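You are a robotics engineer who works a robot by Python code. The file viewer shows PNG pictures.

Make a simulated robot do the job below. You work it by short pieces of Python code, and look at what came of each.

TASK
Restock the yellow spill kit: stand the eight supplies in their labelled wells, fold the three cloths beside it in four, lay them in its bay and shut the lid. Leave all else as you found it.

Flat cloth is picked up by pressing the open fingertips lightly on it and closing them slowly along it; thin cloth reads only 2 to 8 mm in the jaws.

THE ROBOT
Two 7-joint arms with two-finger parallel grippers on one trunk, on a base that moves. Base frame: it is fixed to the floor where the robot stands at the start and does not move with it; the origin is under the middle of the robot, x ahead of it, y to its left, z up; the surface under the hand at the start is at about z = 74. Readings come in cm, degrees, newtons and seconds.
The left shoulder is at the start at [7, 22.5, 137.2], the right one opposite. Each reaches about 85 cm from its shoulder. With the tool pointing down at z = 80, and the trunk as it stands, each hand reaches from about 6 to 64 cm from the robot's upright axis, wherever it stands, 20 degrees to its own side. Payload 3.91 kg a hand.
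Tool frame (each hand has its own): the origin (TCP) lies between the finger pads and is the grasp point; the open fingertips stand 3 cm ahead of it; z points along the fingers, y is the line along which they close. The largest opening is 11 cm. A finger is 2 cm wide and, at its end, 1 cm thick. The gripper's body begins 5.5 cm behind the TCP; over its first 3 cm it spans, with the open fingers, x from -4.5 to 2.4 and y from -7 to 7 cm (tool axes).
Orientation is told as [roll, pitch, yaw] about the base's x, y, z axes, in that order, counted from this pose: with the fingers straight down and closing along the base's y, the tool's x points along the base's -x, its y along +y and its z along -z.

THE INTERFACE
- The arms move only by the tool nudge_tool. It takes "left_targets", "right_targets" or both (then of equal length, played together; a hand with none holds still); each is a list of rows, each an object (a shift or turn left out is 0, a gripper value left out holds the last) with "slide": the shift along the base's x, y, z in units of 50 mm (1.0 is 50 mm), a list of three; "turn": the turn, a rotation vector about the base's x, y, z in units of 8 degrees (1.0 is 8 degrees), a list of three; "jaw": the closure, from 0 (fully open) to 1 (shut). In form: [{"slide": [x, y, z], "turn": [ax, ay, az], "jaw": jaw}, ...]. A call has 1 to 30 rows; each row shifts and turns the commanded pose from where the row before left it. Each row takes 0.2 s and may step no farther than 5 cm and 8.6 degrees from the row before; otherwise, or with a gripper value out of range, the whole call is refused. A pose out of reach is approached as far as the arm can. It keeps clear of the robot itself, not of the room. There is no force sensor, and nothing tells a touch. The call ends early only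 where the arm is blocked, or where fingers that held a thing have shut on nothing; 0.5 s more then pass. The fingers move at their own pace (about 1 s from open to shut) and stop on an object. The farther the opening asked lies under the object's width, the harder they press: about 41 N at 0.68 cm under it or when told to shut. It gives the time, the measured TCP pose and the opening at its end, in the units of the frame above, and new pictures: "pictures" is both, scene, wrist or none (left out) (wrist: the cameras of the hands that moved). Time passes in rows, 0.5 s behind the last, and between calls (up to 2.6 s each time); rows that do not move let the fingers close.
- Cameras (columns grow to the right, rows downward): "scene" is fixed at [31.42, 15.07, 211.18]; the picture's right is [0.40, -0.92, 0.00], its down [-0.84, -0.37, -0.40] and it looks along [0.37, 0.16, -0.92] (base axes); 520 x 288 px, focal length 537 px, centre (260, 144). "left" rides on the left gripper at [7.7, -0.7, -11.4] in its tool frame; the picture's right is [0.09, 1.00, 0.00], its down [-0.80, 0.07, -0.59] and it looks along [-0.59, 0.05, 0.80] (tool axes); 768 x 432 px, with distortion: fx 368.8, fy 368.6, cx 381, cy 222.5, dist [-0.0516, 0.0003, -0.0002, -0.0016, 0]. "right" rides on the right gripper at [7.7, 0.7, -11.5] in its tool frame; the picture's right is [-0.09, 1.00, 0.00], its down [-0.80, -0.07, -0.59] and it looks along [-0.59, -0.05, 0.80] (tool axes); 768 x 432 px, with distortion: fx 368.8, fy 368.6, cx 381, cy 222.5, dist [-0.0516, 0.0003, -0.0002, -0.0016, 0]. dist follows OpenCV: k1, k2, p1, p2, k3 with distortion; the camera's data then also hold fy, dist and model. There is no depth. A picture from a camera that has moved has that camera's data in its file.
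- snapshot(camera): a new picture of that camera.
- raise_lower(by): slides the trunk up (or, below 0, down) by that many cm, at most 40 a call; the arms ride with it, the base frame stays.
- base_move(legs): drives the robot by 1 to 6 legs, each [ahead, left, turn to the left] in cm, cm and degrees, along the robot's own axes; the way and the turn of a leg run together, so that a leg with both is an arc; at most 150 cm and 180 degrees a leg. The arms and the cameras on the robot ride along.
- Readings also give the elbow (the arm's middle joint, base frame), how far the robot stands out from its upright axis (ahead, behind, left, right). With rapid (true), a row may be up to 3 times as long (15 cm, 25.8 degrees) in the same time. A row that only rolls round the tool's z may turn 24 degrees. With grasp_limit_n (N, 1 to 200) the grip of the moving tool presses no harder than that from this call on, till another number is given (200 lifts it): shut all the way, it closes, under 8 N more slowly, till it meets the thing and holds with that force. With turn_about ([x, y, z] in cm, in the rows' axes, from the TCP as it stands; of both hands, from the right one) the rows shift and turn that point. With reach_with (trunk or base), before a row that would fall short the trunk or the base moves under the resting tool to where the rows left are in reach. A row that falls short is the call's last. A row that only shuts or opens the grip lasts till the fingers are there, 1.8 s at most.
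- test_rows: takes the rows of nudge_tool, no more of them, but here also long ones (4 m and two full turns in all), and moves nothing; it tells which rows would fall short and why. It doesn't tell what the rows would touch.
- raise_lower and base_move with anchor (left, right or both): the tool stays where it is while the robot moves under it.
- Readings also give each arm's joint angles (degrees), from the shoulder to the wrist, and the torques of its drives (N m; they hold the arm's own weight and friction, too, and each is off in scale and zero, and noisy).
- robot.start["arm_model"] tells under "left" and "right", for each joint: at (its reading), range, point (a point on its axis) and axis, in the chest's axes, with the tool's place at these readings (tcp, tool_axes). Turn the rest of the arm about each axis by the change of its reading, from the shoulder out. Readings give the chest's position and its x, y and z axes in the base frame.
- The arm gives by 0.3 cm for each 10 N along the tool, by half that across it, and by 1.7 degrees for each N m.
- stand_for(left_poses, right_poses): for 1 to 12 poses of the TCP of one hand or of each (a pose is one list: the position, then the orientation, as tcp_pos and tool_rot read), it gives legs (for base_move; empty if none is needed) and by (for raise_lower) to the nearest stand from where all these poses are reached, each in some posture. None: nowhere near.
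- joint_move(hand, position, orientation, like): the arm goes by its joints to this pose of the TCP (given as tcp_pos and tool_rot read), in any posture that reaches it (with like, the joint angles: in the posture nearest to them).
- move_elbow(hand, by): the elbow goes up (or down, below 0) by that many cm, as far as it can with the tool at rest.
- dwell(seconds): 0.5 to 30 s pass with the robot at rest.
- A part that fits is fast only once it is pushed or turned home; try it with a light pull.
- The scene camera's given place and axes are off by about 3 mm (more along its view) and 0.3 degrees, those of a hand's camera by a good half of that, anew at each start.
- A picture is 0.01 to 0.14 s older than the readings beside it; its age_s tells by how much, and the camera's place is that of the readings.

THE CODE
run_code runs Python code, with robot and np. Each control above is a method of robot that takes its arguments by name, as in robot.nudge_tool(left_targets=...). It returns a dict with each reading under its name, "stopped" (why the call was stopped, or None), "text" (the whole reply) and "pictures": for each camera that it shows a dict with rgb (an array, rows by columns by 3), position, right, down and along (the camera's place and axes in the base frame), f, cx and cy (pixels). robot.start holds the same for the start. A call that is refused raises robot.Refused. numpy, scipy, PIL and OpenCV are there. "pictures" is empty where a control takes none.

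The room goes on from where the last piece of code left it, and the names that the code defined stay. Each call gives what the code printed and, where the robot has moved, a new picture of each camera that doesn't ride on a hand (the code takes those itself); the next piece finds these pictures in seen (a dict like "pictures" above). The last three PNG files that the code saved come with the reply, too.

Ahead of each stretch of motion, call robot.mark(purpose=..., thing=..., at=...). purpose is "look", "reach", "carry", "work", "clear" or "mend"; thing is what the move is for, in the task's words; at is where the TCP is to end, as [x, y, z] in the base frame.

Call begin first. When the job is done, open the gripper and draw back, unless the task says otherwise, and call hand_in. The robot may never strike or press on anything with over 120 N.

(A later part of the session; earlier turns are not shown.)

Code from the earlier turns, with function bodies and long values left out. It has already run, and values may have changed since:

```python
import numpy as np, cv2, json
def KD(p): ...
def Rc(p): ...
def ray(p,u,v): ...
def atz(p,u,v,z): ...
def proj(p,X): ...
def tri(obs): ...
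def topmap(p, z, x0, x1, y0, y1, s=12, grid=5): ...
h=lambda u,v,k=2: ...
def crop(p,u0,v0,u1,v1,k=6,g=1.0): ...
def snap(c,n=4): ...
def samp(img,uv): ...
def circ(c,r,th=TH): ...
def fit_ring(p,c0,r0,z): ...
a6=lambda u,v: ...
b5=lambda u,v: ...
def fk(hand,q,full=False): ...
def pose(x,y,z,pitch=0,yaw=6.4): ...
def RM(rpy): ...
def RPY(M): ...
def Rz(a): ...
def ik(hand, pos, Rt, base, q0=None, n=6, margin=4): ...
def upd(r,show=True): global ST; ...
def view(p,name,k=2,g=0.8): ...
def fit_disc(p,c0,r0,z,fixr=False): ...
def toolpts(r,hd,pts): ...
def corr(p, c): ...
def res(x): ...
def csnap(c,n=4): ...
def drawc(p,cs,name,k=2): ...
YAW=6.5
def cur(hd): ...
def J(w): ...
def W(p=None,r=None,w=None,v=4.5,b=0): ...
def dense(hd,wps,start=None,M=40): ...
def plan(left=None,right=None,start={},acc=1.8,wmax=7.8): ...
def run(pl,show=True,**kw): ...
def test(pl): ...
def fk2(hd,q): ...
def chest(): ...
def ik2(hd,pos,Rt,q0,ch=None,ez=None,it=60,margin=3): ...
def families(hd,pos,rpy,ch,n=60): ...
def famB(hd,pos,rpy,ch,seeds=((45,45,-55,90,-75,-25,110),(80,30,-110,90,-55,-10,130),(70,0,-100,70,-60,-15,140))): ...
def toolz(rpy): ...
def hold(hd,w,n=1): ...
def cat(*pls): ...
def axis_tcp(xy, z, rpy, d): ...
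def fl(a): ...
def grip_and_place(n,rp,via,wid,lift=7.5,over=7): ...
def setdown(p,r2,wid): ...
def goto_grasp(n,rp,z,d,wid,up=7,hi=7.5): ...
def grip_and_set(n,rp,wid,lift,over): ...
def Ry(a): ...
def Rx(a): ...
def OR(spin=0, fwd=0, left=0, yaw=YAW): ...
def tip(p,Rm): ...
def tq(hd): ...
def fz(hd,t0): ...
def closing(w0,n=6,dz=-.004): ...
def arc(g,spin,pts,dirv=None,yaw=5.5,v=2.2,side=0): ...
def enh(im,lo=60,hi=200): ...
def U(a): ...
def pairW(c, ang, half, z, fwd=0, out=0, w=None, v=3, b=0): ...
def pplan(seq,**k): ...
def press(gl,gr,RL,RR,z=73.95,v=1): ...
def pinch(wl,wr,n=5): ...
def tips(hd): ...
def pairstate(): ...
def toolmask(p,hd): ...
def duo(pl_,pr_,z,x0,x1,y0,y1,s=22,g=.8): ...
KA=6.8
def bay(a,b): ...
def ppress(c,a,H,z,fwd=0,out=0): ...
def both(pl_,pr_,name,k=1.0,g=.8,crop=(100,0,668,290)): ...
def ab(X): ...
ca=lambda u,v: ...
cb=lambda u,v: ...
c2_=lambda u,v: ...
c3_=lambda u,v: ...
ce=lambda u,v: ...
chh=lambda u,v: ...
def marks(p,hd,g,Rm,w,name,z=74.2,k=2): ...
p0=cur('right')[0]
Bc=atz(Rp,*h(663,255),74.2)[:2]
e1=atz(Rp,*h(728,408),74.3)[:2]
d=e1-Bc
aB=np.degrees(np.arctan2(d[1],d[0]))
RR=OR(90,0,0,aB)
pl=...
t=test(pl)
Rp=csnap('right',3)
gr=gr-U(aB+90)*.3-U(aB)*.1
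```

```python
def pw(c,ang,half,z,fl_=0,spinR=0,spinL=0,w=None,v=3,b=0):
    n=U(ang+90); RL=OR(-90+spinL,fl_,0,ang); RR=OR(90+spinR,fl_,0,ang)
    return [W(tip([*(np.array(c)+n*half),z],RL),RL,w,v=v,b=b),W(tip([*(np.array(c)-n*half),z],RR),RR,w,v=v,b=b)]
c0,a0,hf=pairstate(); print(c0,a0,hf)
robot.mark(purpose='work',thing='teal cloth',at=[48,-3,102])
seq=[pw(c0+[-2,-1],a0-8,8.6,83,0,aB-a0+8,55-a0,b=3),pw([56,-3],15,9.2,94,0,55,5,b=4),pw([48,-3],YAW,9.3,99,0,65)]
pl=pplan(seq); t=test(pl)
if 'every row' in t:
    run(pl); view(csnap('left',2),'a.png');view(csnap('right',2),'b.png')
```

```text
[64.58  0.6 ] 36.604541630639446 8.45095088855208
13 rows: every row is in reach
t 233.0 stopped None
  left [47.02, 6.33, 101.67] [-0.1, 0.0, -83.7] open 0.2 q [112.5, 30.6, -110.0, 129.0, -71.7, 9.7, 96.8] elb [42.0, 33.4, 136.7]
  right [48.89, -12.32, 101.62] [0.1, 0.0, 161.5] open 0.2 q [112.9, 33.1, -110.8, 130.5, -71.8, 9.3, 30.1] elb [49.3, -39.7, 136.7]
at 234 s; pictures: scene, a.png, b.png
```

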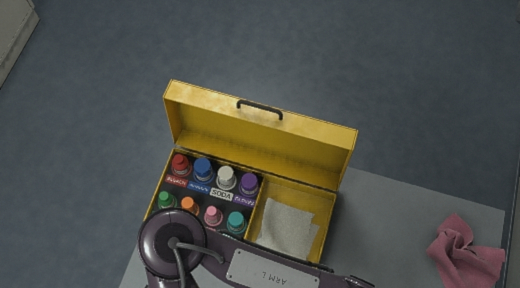

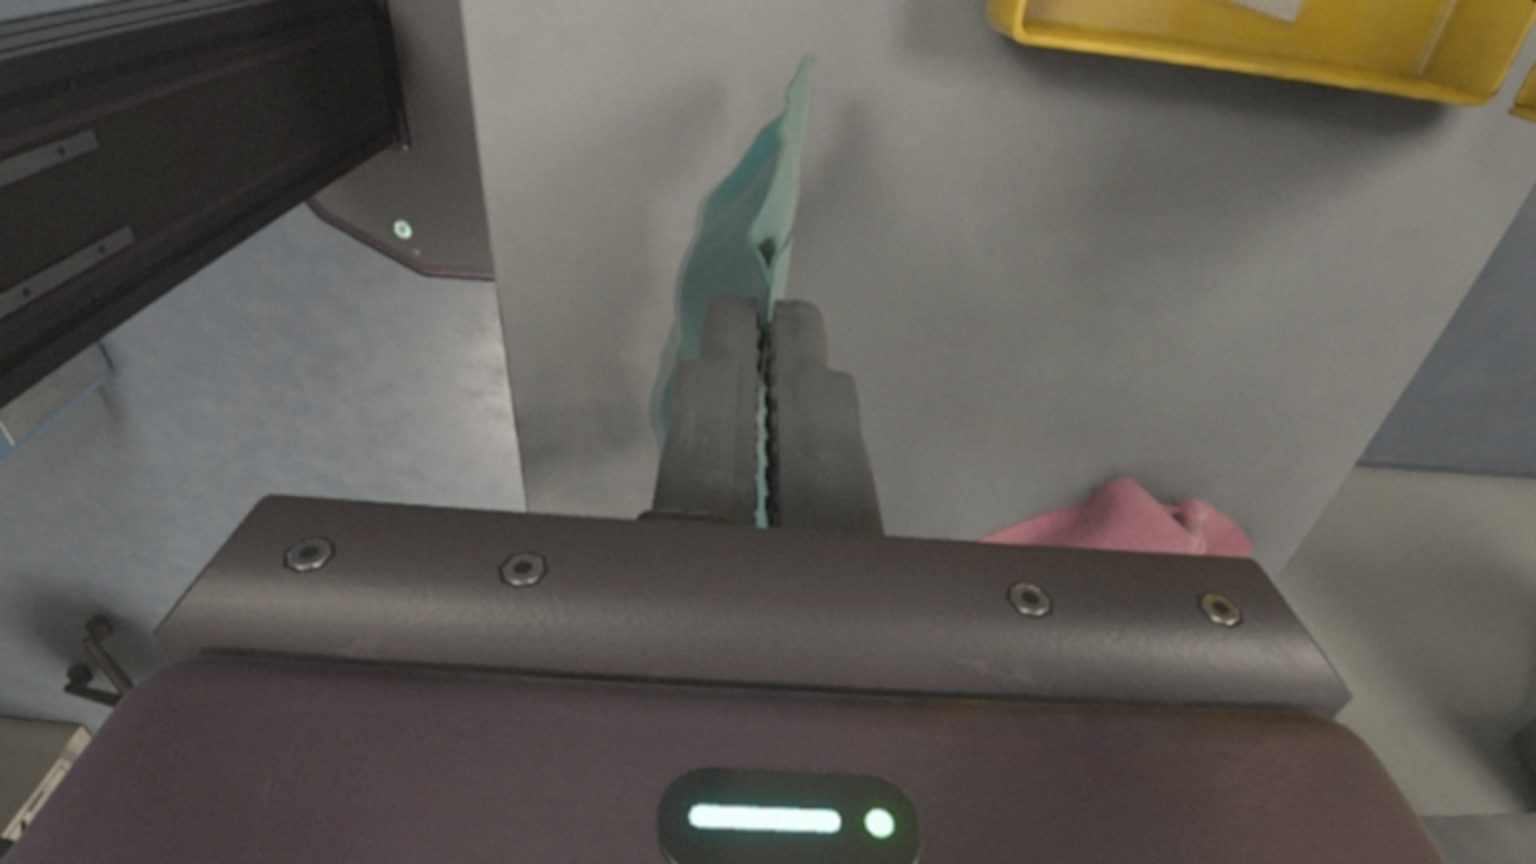

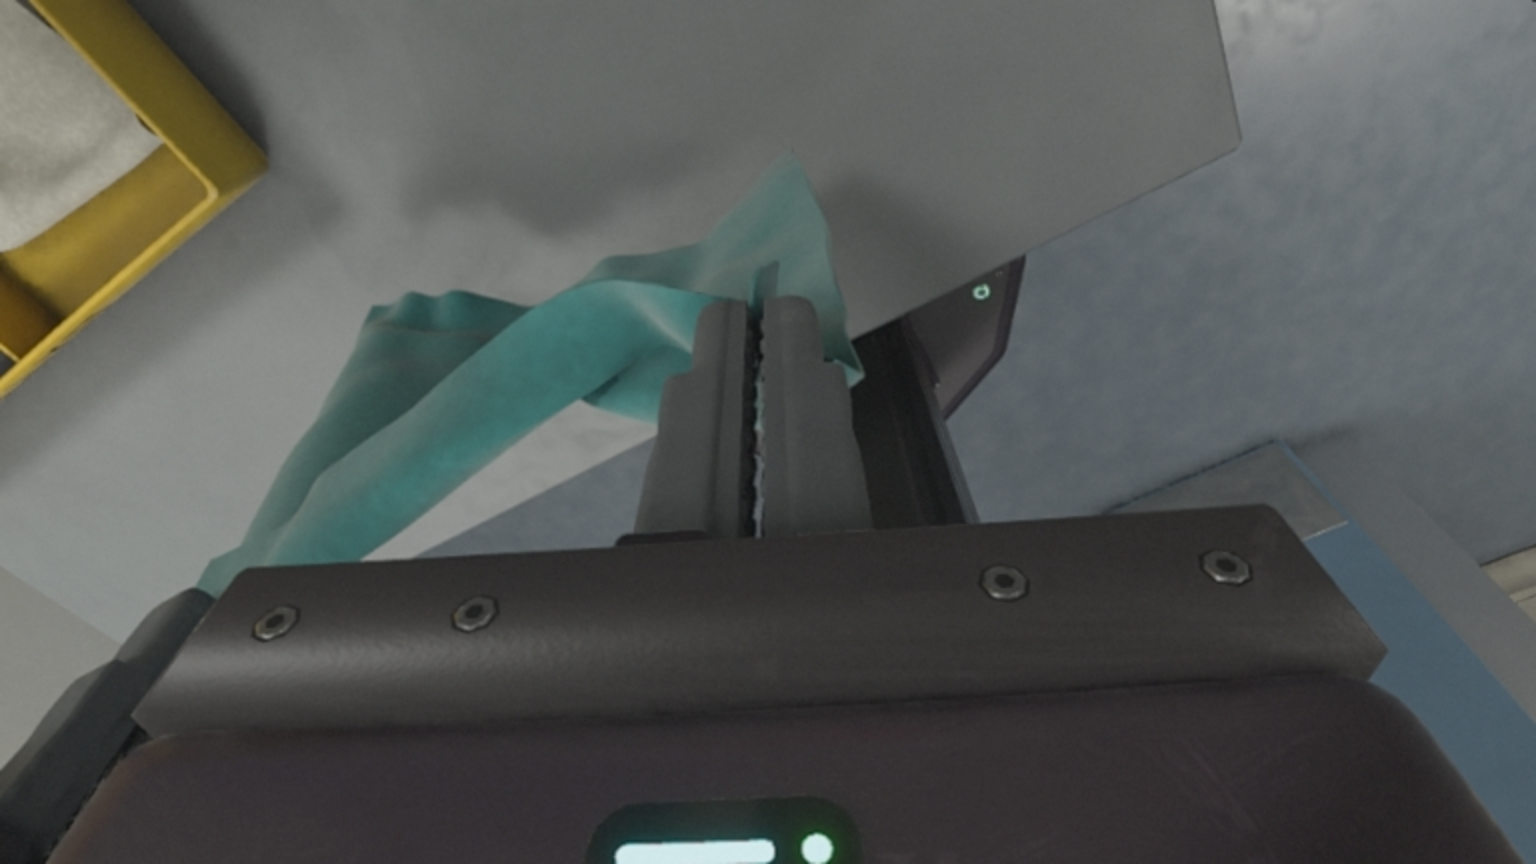

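```python
Lq,Rq=csnap('left',2),csnap('right',2)
print(tri([(Lq,*h(810,55)),(Rq,*h(372,307))]),[atz(Rq,*h(790,150),z) for z in(74.5,76)],tips('left'),tips('right'))
ex=U(YAW); c0=np.array([48,-3.])
seq=[pw(c0-ex*3,YAW,10.1,98,0,68,v=2,b=1),pw(c0+ex*1,YAW,10.15,94,0,68,v=2.5,b=1),pw(c0+ex*18,YAW,10.15,77.5,0,68,v=3,b=1.5),pw(c0+ex*21.5,YAW,10.15,75,0,68,v=2)]
t=test(pplan(seq))
```

```text
(array([48.43,  9.5 , 78.38]), [array([ 2.2, -0.3]), array([1.6, 1.2])]) [array([ 46.12, -12.95,  74.5 ]), array([ 46.5 , -13.05,  76.  ])] [47.01  6.33 98.67] [ 48.89 -12.32  98.62]
15 rows: every row is in reach
at 236 s; pictures: scene
```

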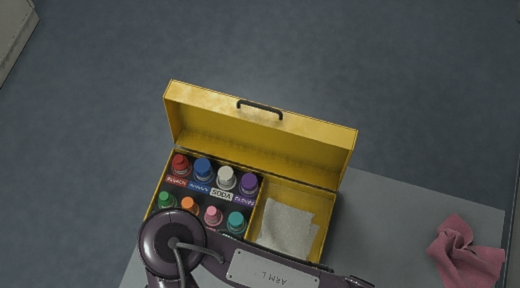

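```python
c0=np.array([48,-4.2])
seq=[pw(c0-ex*4.5,YAW,10.0,98.3,0,68,v=2,b=.7),pw(c0-ex*1.5,YAW,10.15,94.5,0,68,v=2.5,b=1),pw(c0+ex*16.5,YAW,10.15,77.3,0,68,v=3,b=1.5),pw(c0+ex*20,YAW,10.15,74.8,0,68,v=2)]
pl=pplan(seq); t=test(pl); assert 'every row' in t
run(pl); view(csnap('left',2),'a.png');view(csnap('right',2),'b.png')
```

```text
16 rows: every row is in reach
t 239.2 stopped None
  left [66.75, 8.11, 77.81] [-0.1, 0.0, -83.1] open 0.2 q [80.8, 7.1, -126.1, 59.6, -52.7, 9.4, 59.4] elb [47.6, 22.4, 121.2]
  right [69.03, -11.92, 77.77] [0.0, 0.0, 164.6] open 0.2 q [82.1, 11.7, -127.7, 62.8, -50.9, 9.3, -11.2] elb [53.0, -29.0, 121.8]
at 239 s; pictures: scene, a.png, b.png
```

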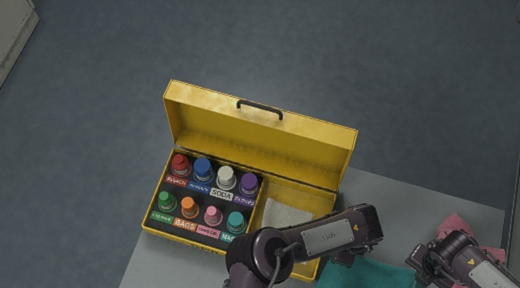

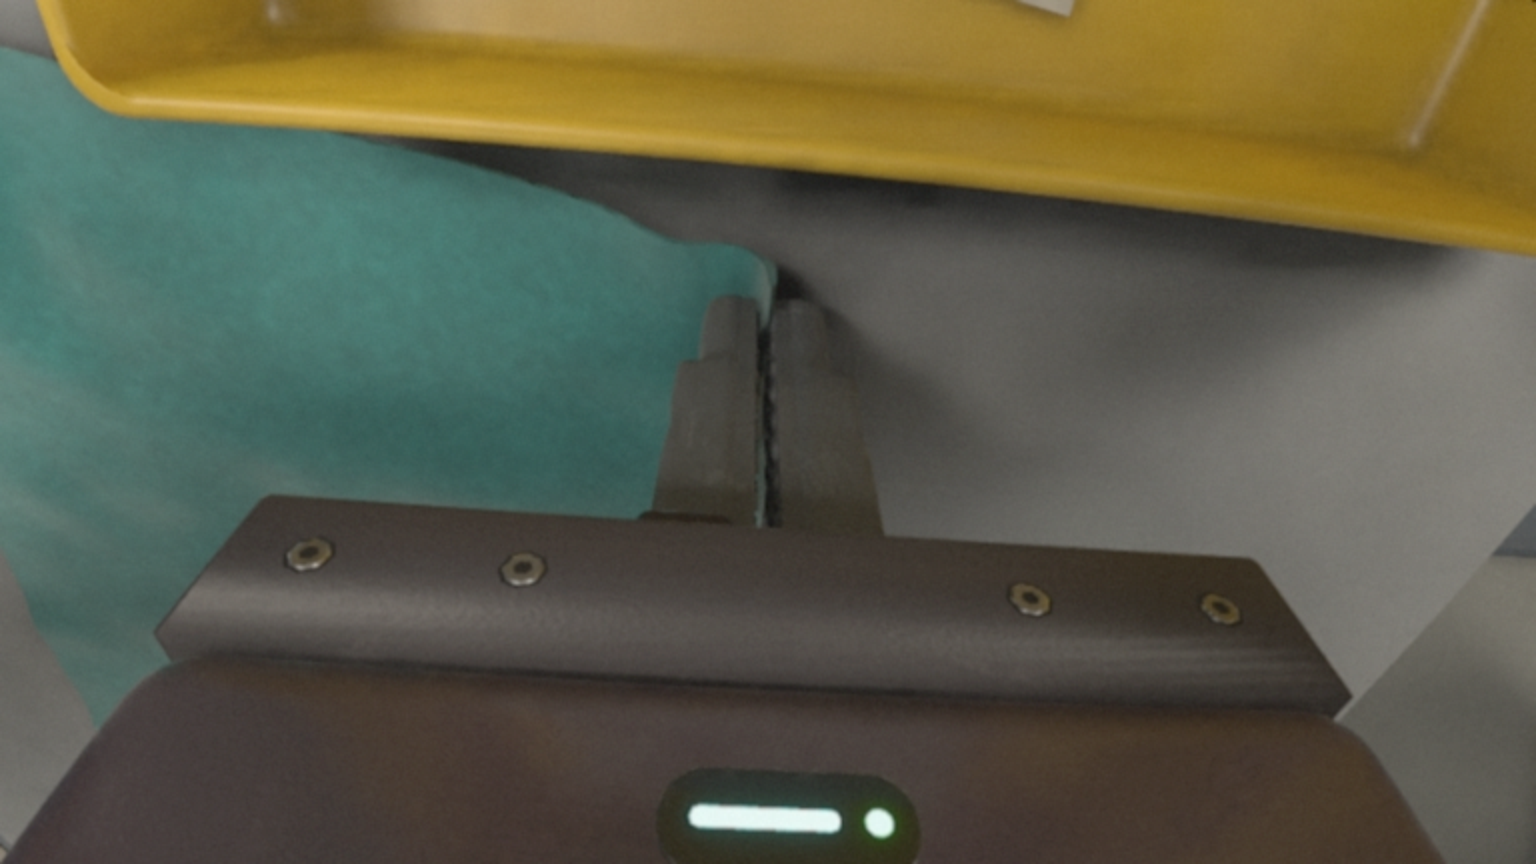

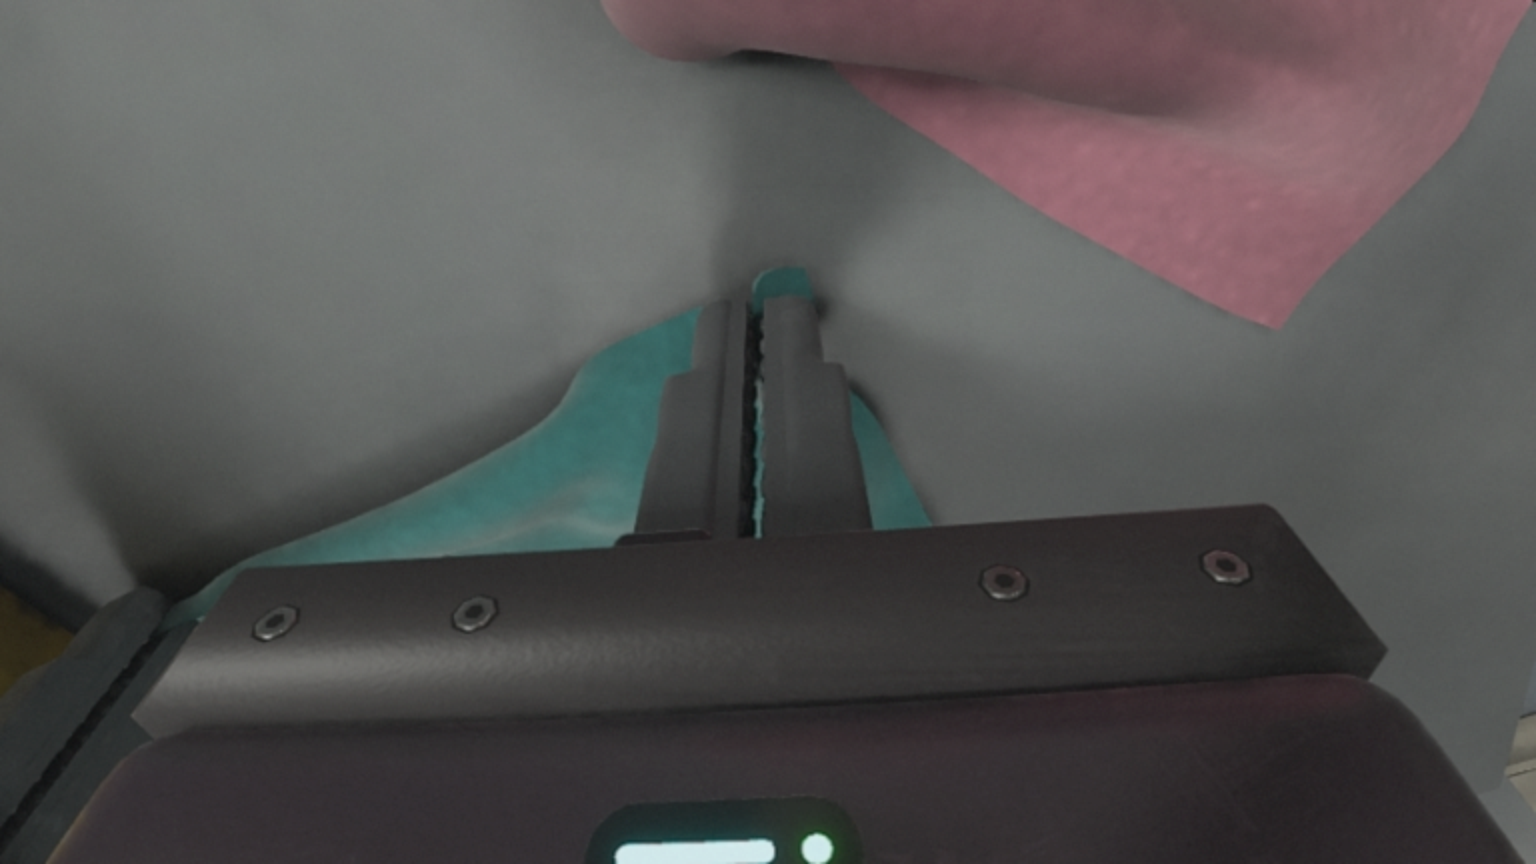

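```python
run({'left_targets':[{'jaw':J(2.6)}],'right_targets':[{'jaw':J(2.6)}]},False)
robot.mark(purpose='reach',thing='teal cloth',at=[58,6,78])
seq=[pw(c0+ex*20.7,YAW,10.4,79,0,62,v=2,b=2),pw(c0+ex*10,YAW,10.5,86,0,0,w=4.0)]
pl=pplan(seq); t=test(pl); assert 'every row' in t
run(pl); Lr,Rr_=csnap('left',3),csnap('right',3); view(Lr,'b.png');view(Rr_,'c.png'); duo(Lr,Rr_,74.15,40,76,-22,14,s=21).save('a.png')
```

```text
12 rows: every row is in reach
t 243.4 stopped None
  left [56.75, 7.41, 88.91] [-0.1, 0.1, -83.6] open 4.01 q [95.0, 23.5, -118.8, 100.3, -62.8, -0.3, 75.8] elb [45.5, 30.4, 128.6]
  right [59.07, -13.61, 88.96] [-0.2, 0.1, 96.4] open 4.01 q [86.5, 33.2, -107.7, 101.6, -71.2, -7.2, 67.5] elb [51.0, -39.6, 124.9]
at 243 s; pictures: scene, b.png, c.png, a.png
```

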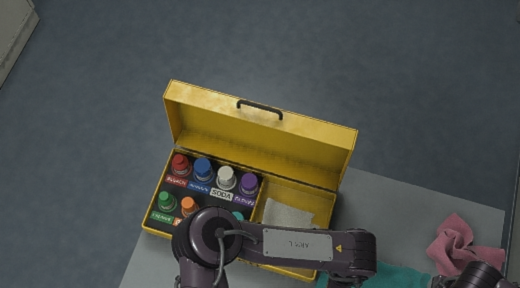

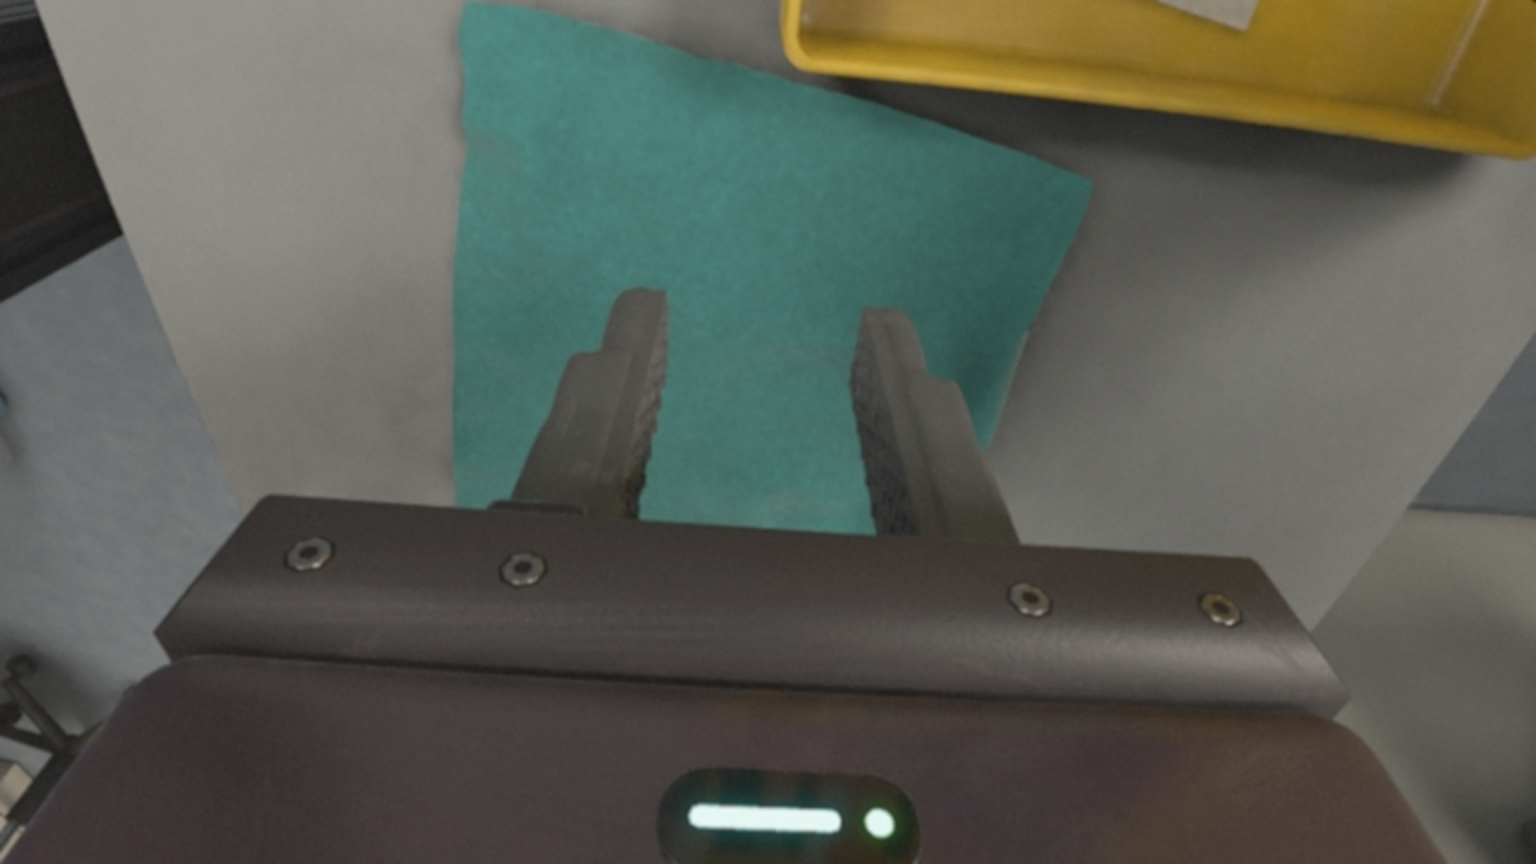

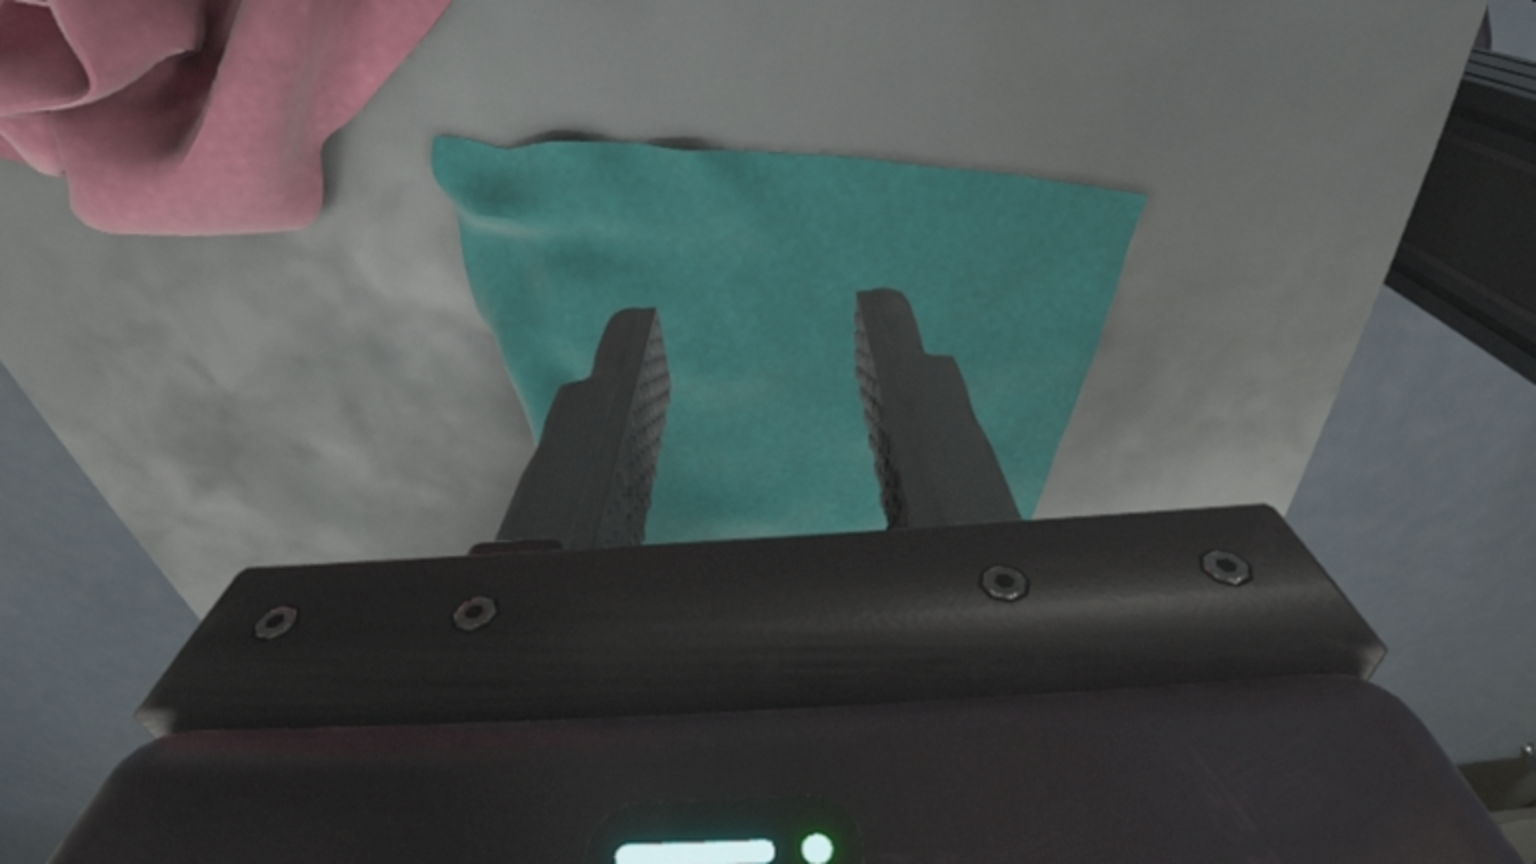

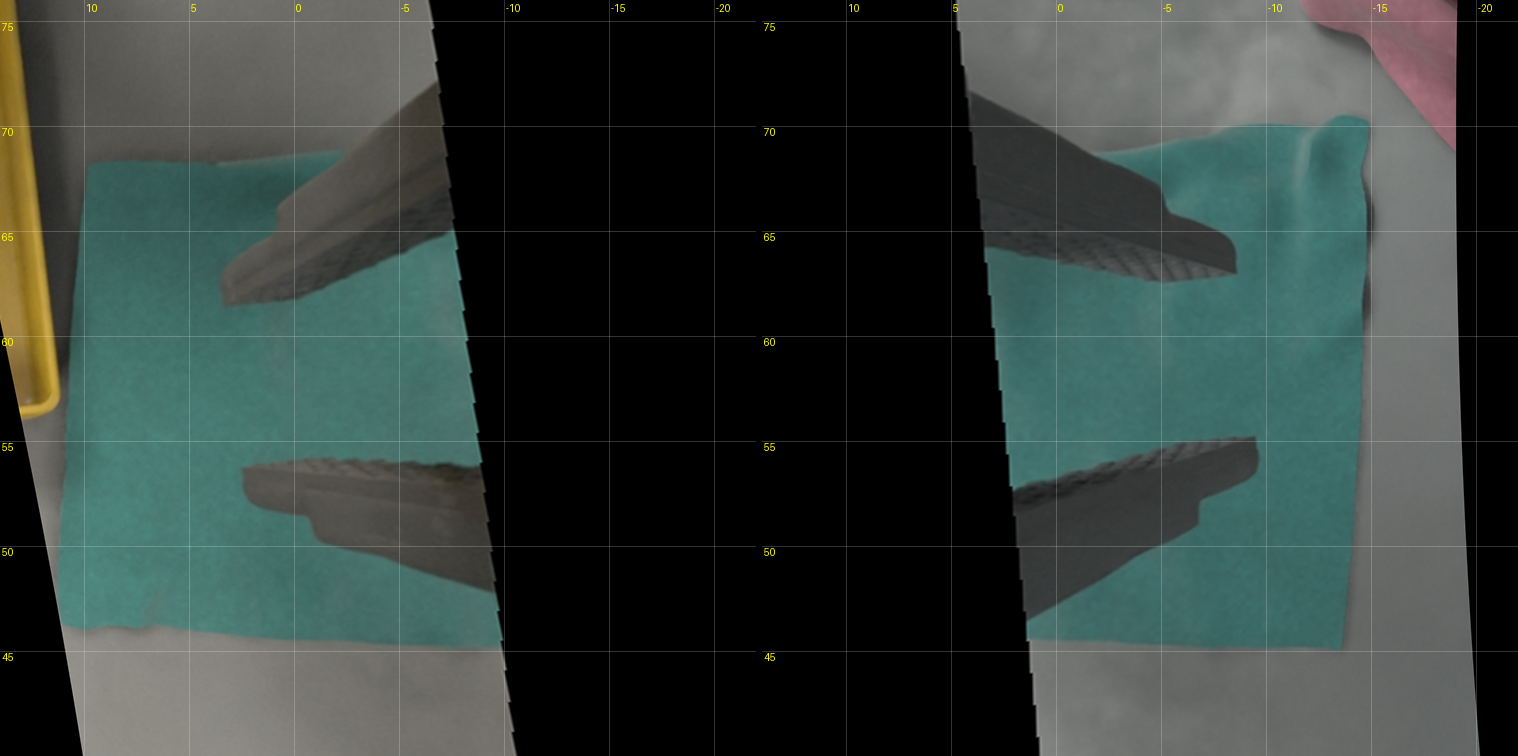

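```python
gl=np.array([58.85,8.75]);gr=np.array([57.9,-12.7]); cm=(gl+gr)/2; am=-2.5; hm=np.linalg.norm(gl-gr)/2
cen=np.array([55.,-8.5]);th=45;u=U(th)
lay=lambda cen,th,H:[pairW(cen-U(th)*4.7,th,H,85.6,-3,v=2,b=1),pairW(cen+U(th)*5,th,H,76.6,-11,v=2.2,b=1),pairW(cen+U(th)*6.6,th,H,74.9,-13,v=1.5)]
t=test(pplan([pairW(cm,am,hm,74),pairW(cm,am,hm,86,b=3),pairW(cen-u*6.5,th,hm,88.5)]+lay(cen,th,hm)+[pairW(cen+u*8.0,th,hm,77.5,-6)])); assert 'every row' in t
robot.mark(purpose='work',thing='teal cloth',at=fl([*gl,77.2]))
run(pplan([pairW(cm,am,hm,78,w=4.0,b=1),pairW(cm,am,hm,75.2,v=2)]),False)
ppress(cm,am,hm,73.88); pinch(4,4)
both(csnap('left',2),csnap('right',2),'a.png')
```

```text
28 rows: every row is in reach
press [(array([58.94,  8.78, 74.18]), 6.8), (array([ 57.89, -12.63,  74.16]), 4.8)] None
pinch 0.2 0.2 3.9 None
at 250 s; pictures: scene, a.png
```

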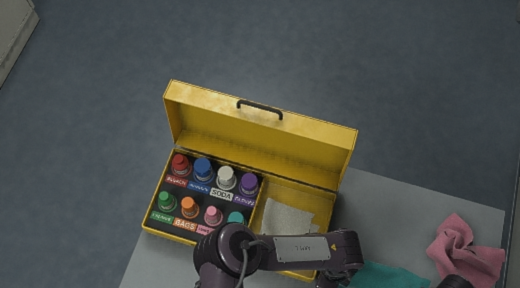

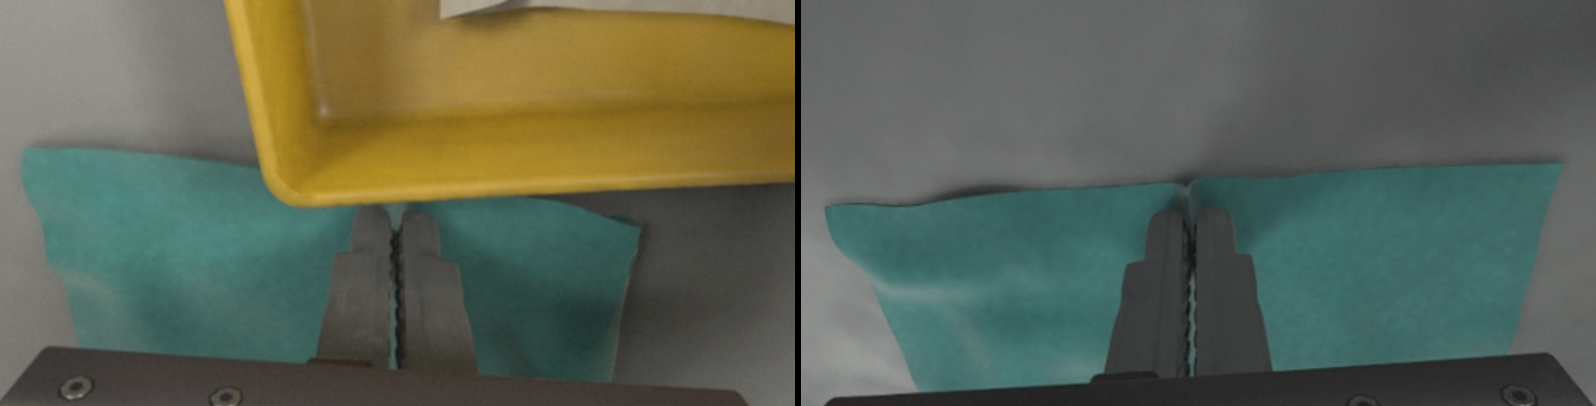

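```python
H=hm+.15
pl=pplan([pairW(cm+[-.5,-.5],am,H,80,v=2,b=1),pairW(cm+[-2.5,-1.5],am+3,H,88,v=2.5,b=2),pairW(cen-u*6.5,th,H,89)]); t=test(pl); assert 'every row' in t
run(pl); view(csnap('left',2),'a.png');view(csnap('right',2),'b.png')
```

```text
14 rows: every row is in reach
t 253.4 stopped None
  left [42.6, -5.43, 91.74] [0.0, 0.0, -45.3] open 0.2 q [91.9, 4.7, -109.9, 115.8, -71.3, -6.9, 148.2] elb [48.4, 20.9, 127.6]
  right [58.09, -20.97, 91.69] [0.2, 0.0, 134.9] open 0.2 q [93.8, 46.6, -112.6, 110.9, -70.6, -4.6, 24.4] elb [47.5, -45.7, 128.0]
at 254 s; pictures: scene, a.png, b.png
```

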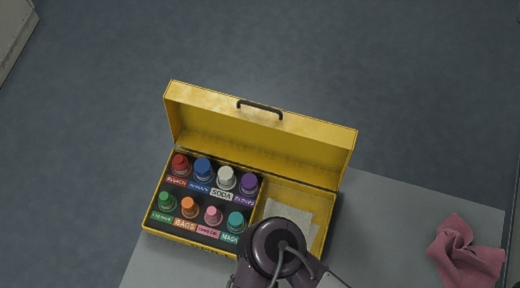

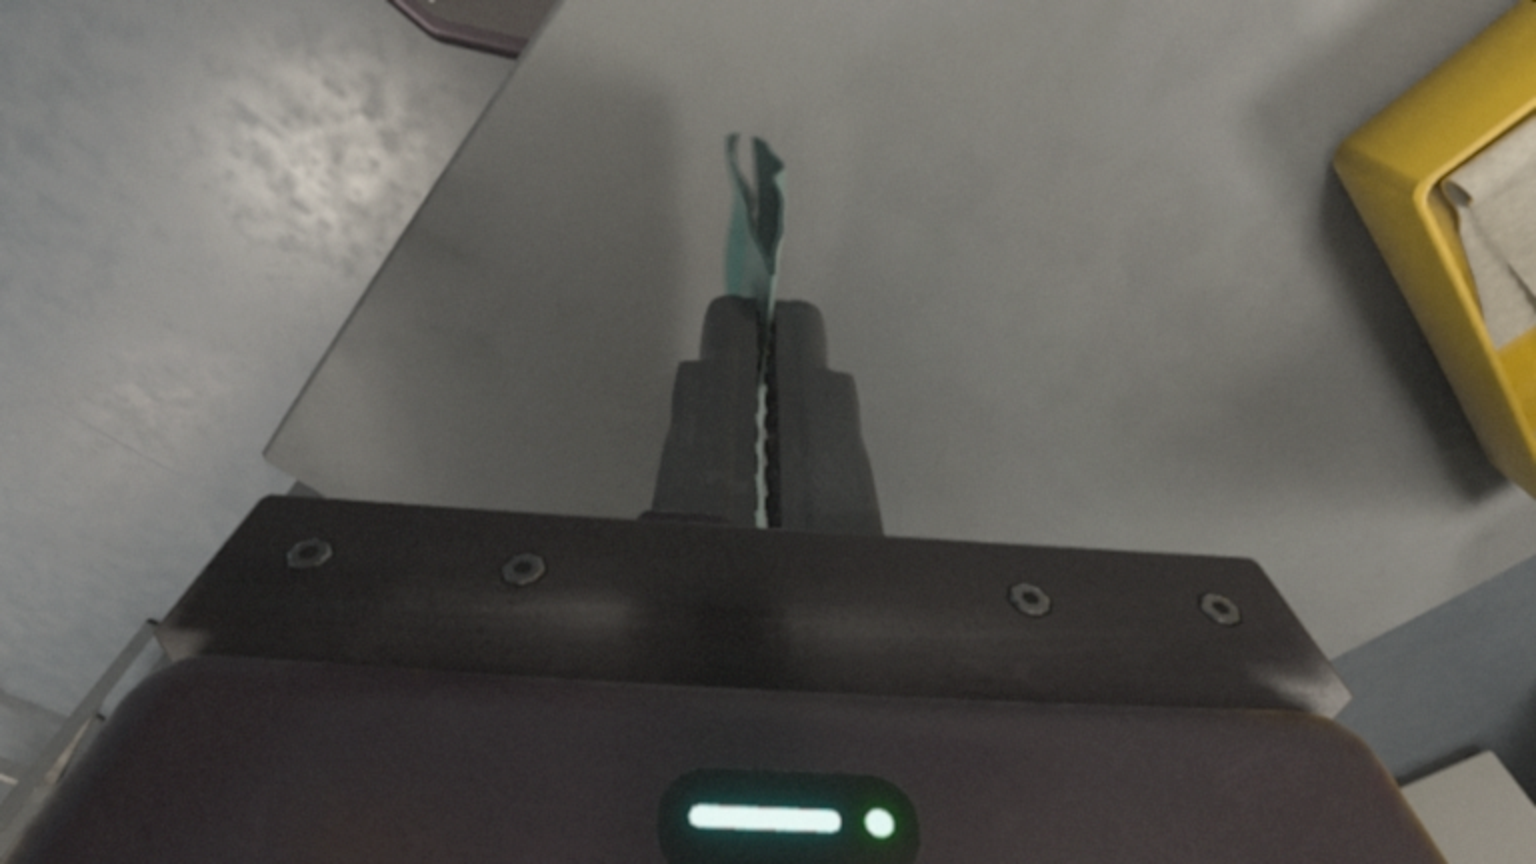

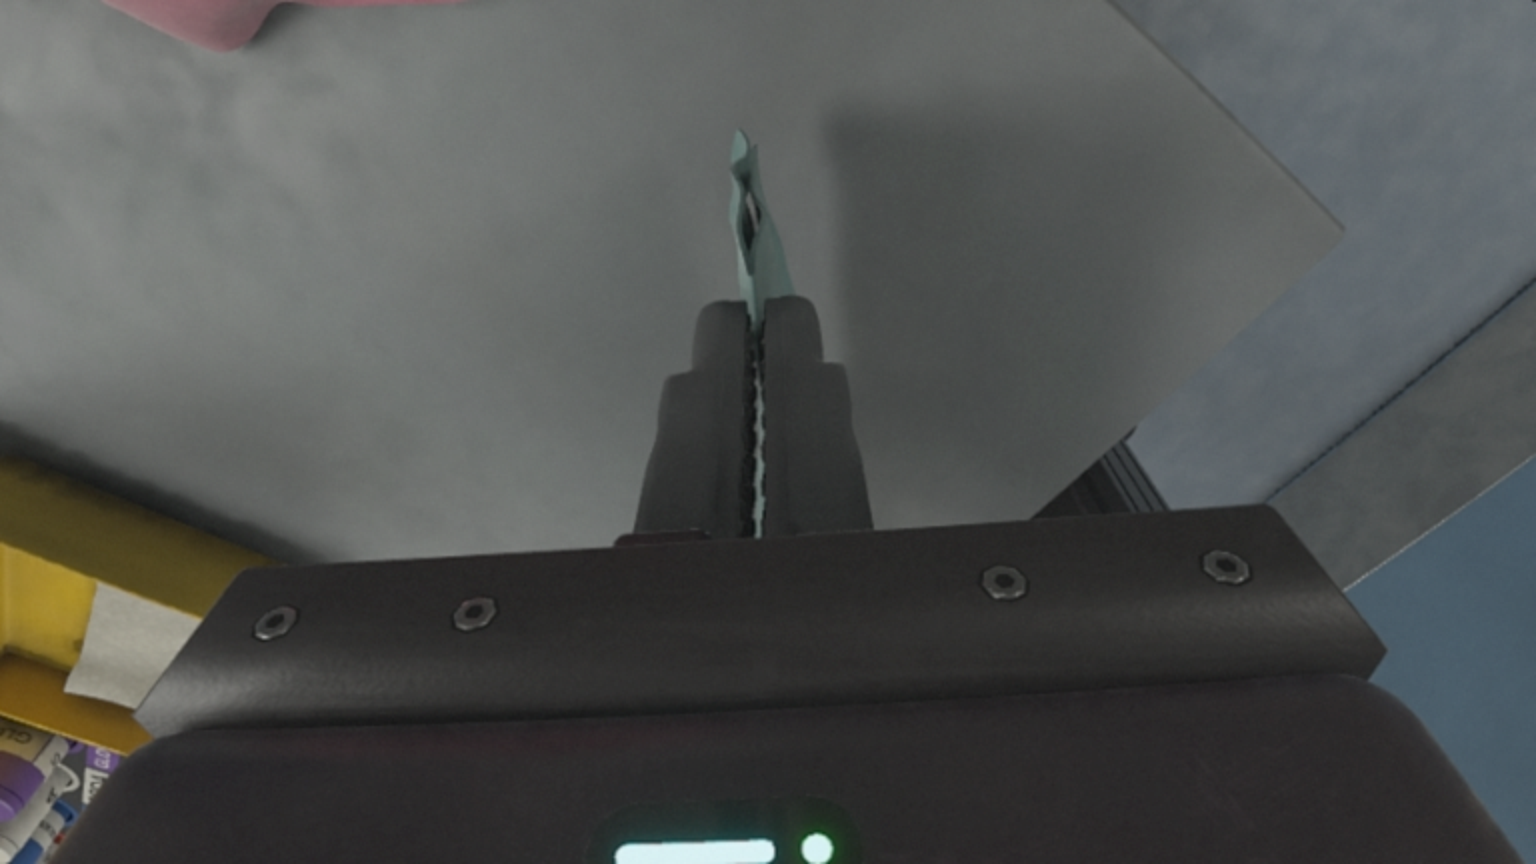

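```python
seq=lay(cen,th,H); out=[pairW(cen+u*7.8,th,H,77.5,-6,v=1.5,b=1),pairW(cen+u*4,th-12,H-1,84,0,v=3)]
t=test(pplan(seq+out)); assert 'every row' in t
run(pplan(seq),False); run({'left_targets':[{'jaw':J(2.2)}],'right_targets':[{'jaw':J(2.2)}]},False)
run(pplan(out))
Ls,Rs=csnap('left',3),csnap('right',3); view(Ls,'b.png');view(Rs,'c.png'); duo(Ls,Rs,74.3,38,72,-25,9).save('a.png')
```

```text
16 rows: every row is in reach
t 260.9 stopped None
  left [52.39, 2.65, 86.95] [0.1, 0.1, -56.7] open 2.21 q [92.8, 16.3, -120.1, 104.0, -60.9, -4.5, 113.0] elb [47.0, 27.0, 127.6]
  right [63.26, -14.01, 86.93] [-0.2, -0.1, 123.1] open 2.21 q [84.9, 30.2, -108.9, 90.4, -68.3, -4.8, 33.1] elb [51.49, -38.2, 124.2]
at 261 s; pictures: scene, b.png, c.png, a.png
```

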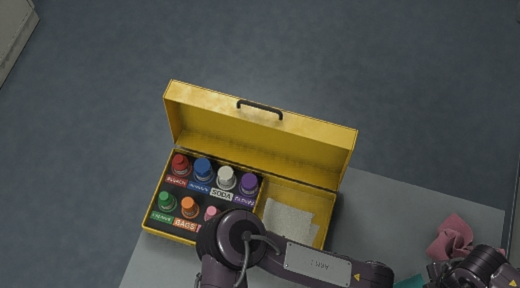

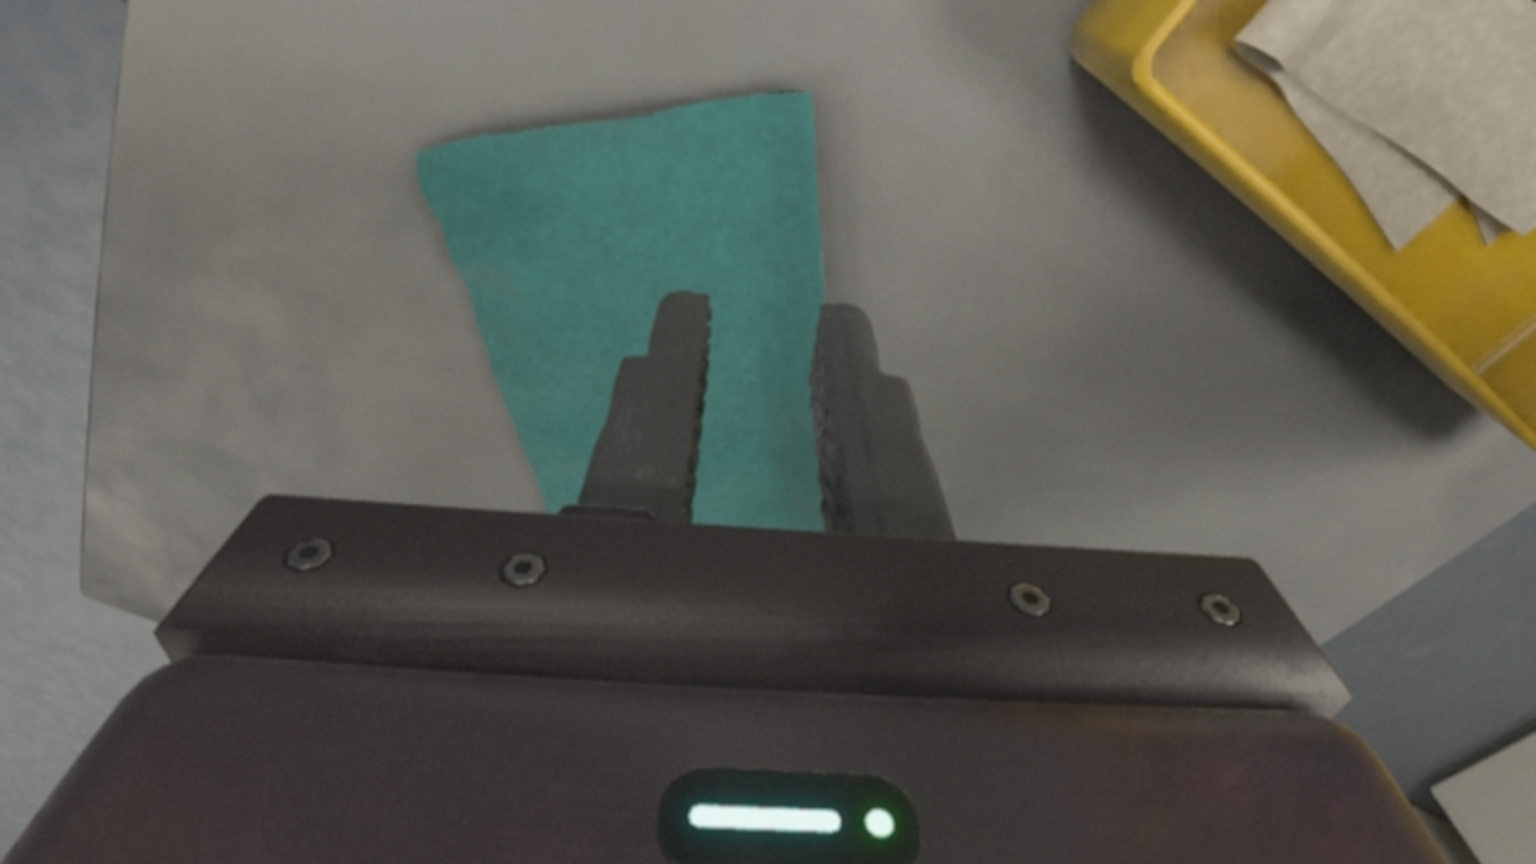

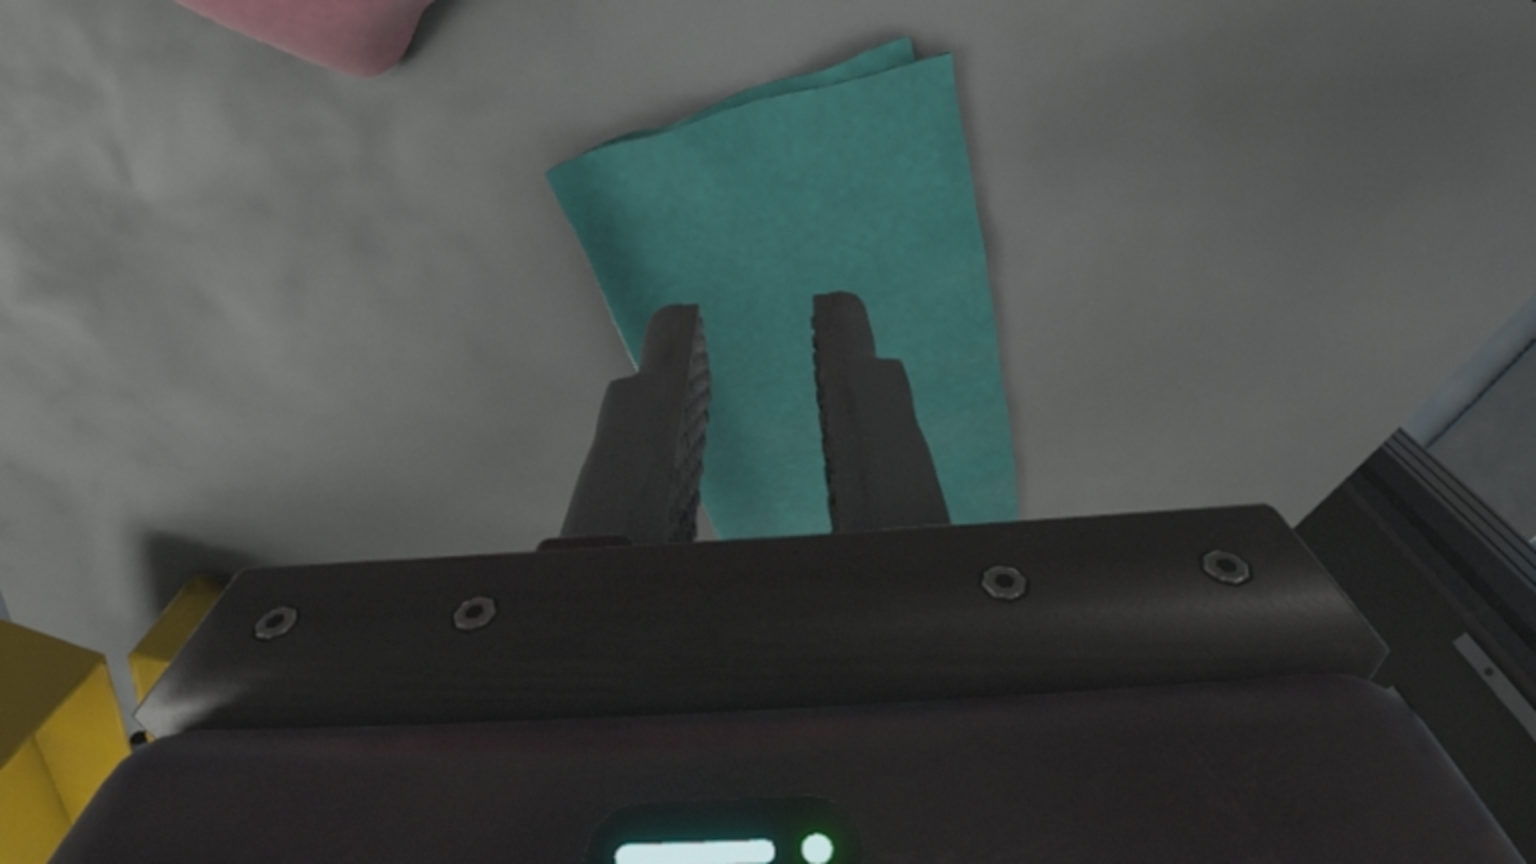

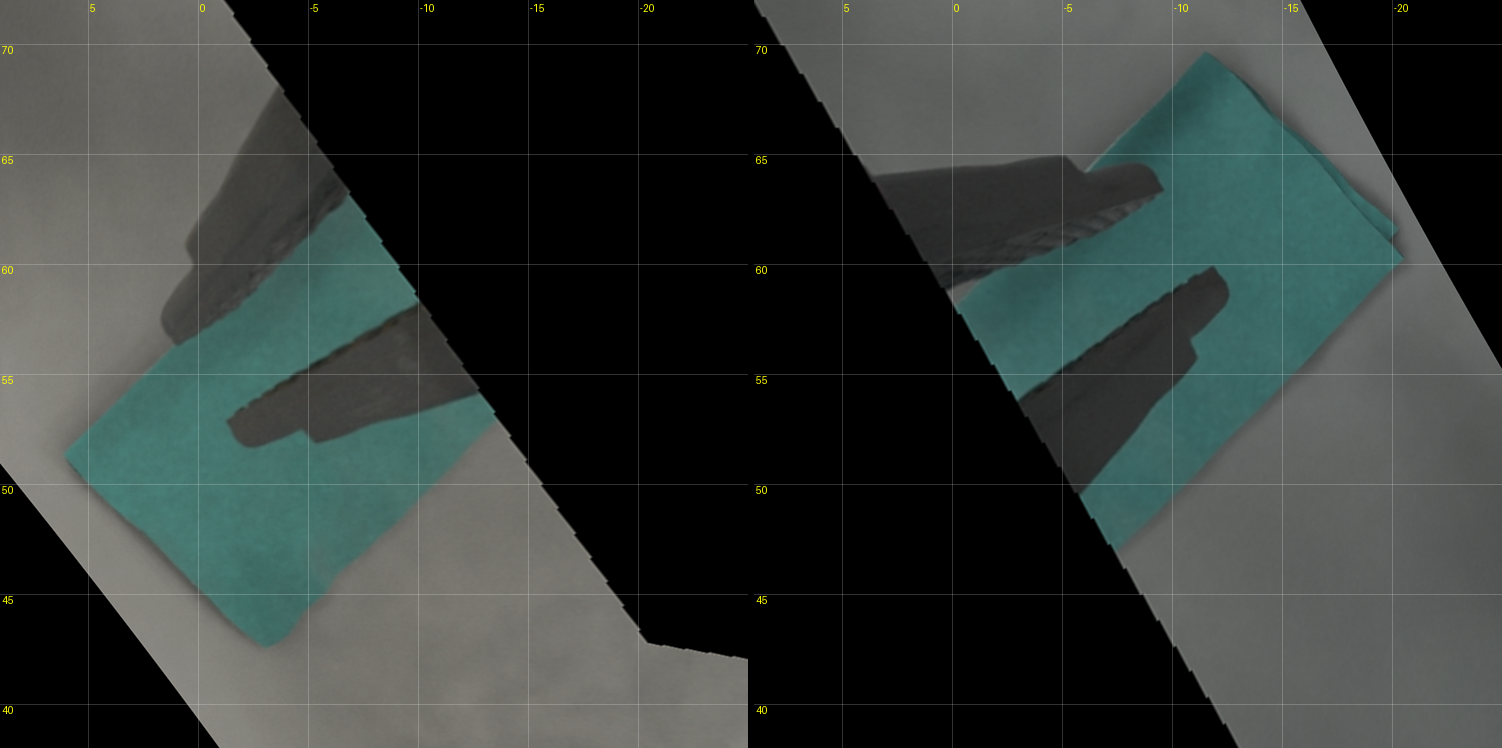

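```python
sp=np.array([60.5,-2.8]); op=np.array([51.5,-11.95]); d=(sp-op); wd=np.linalg.norm(d); d/=wd; a2=np.degrees(np.arctan2(d[1],d[0]))-90
pl_,pr_=sp-d*1.45,op+d*2.3; c2=(pl_+pr_)/2; H2=np.linalg.norm(pl_-pr_)/2; print(wd,a2,c2,H2)
robot.mark(purpose='work',thing='teal cloth',at=fl([*c2,77.2]))
seq=[pairW(c2+[1,.5],-5,7.3,81.5,0,3,4.5,v=4,b=3),pairW(c2,a2,H2,78,0,4,b=1.5),pairW(c2,a2,H2,75.3,0,4,v=1.5)]
t=test(pplan(seq+[pairW(c2,a2,H2,74,0,4),pairW(c2,a2,H2,89,0,9),pairW(c2+[0,4],KA,H2,93.5,12,10)])); assert 'every row' in t
run(pplan(seq),False); ppress(c2,a2,H2,73.98,0,4)
pinch(4.5,4.5,6)
view(csnap('left',2),'b.png');view(csnap('right',2),'c.png')
```

```text
12.834426360379336 -44.52649194126508 [56.3  -7.07] 4.542213180189669
27 rows: every row is in reach
press [(array([59.51, -3.82, 74.25]), 7.7), (array([ 53.11, -10.22,  74.31]), 6.8)] None
pinch 0.31 0.71 8.6 None
at 274 s; pictures: scene, b.png, c.png
```

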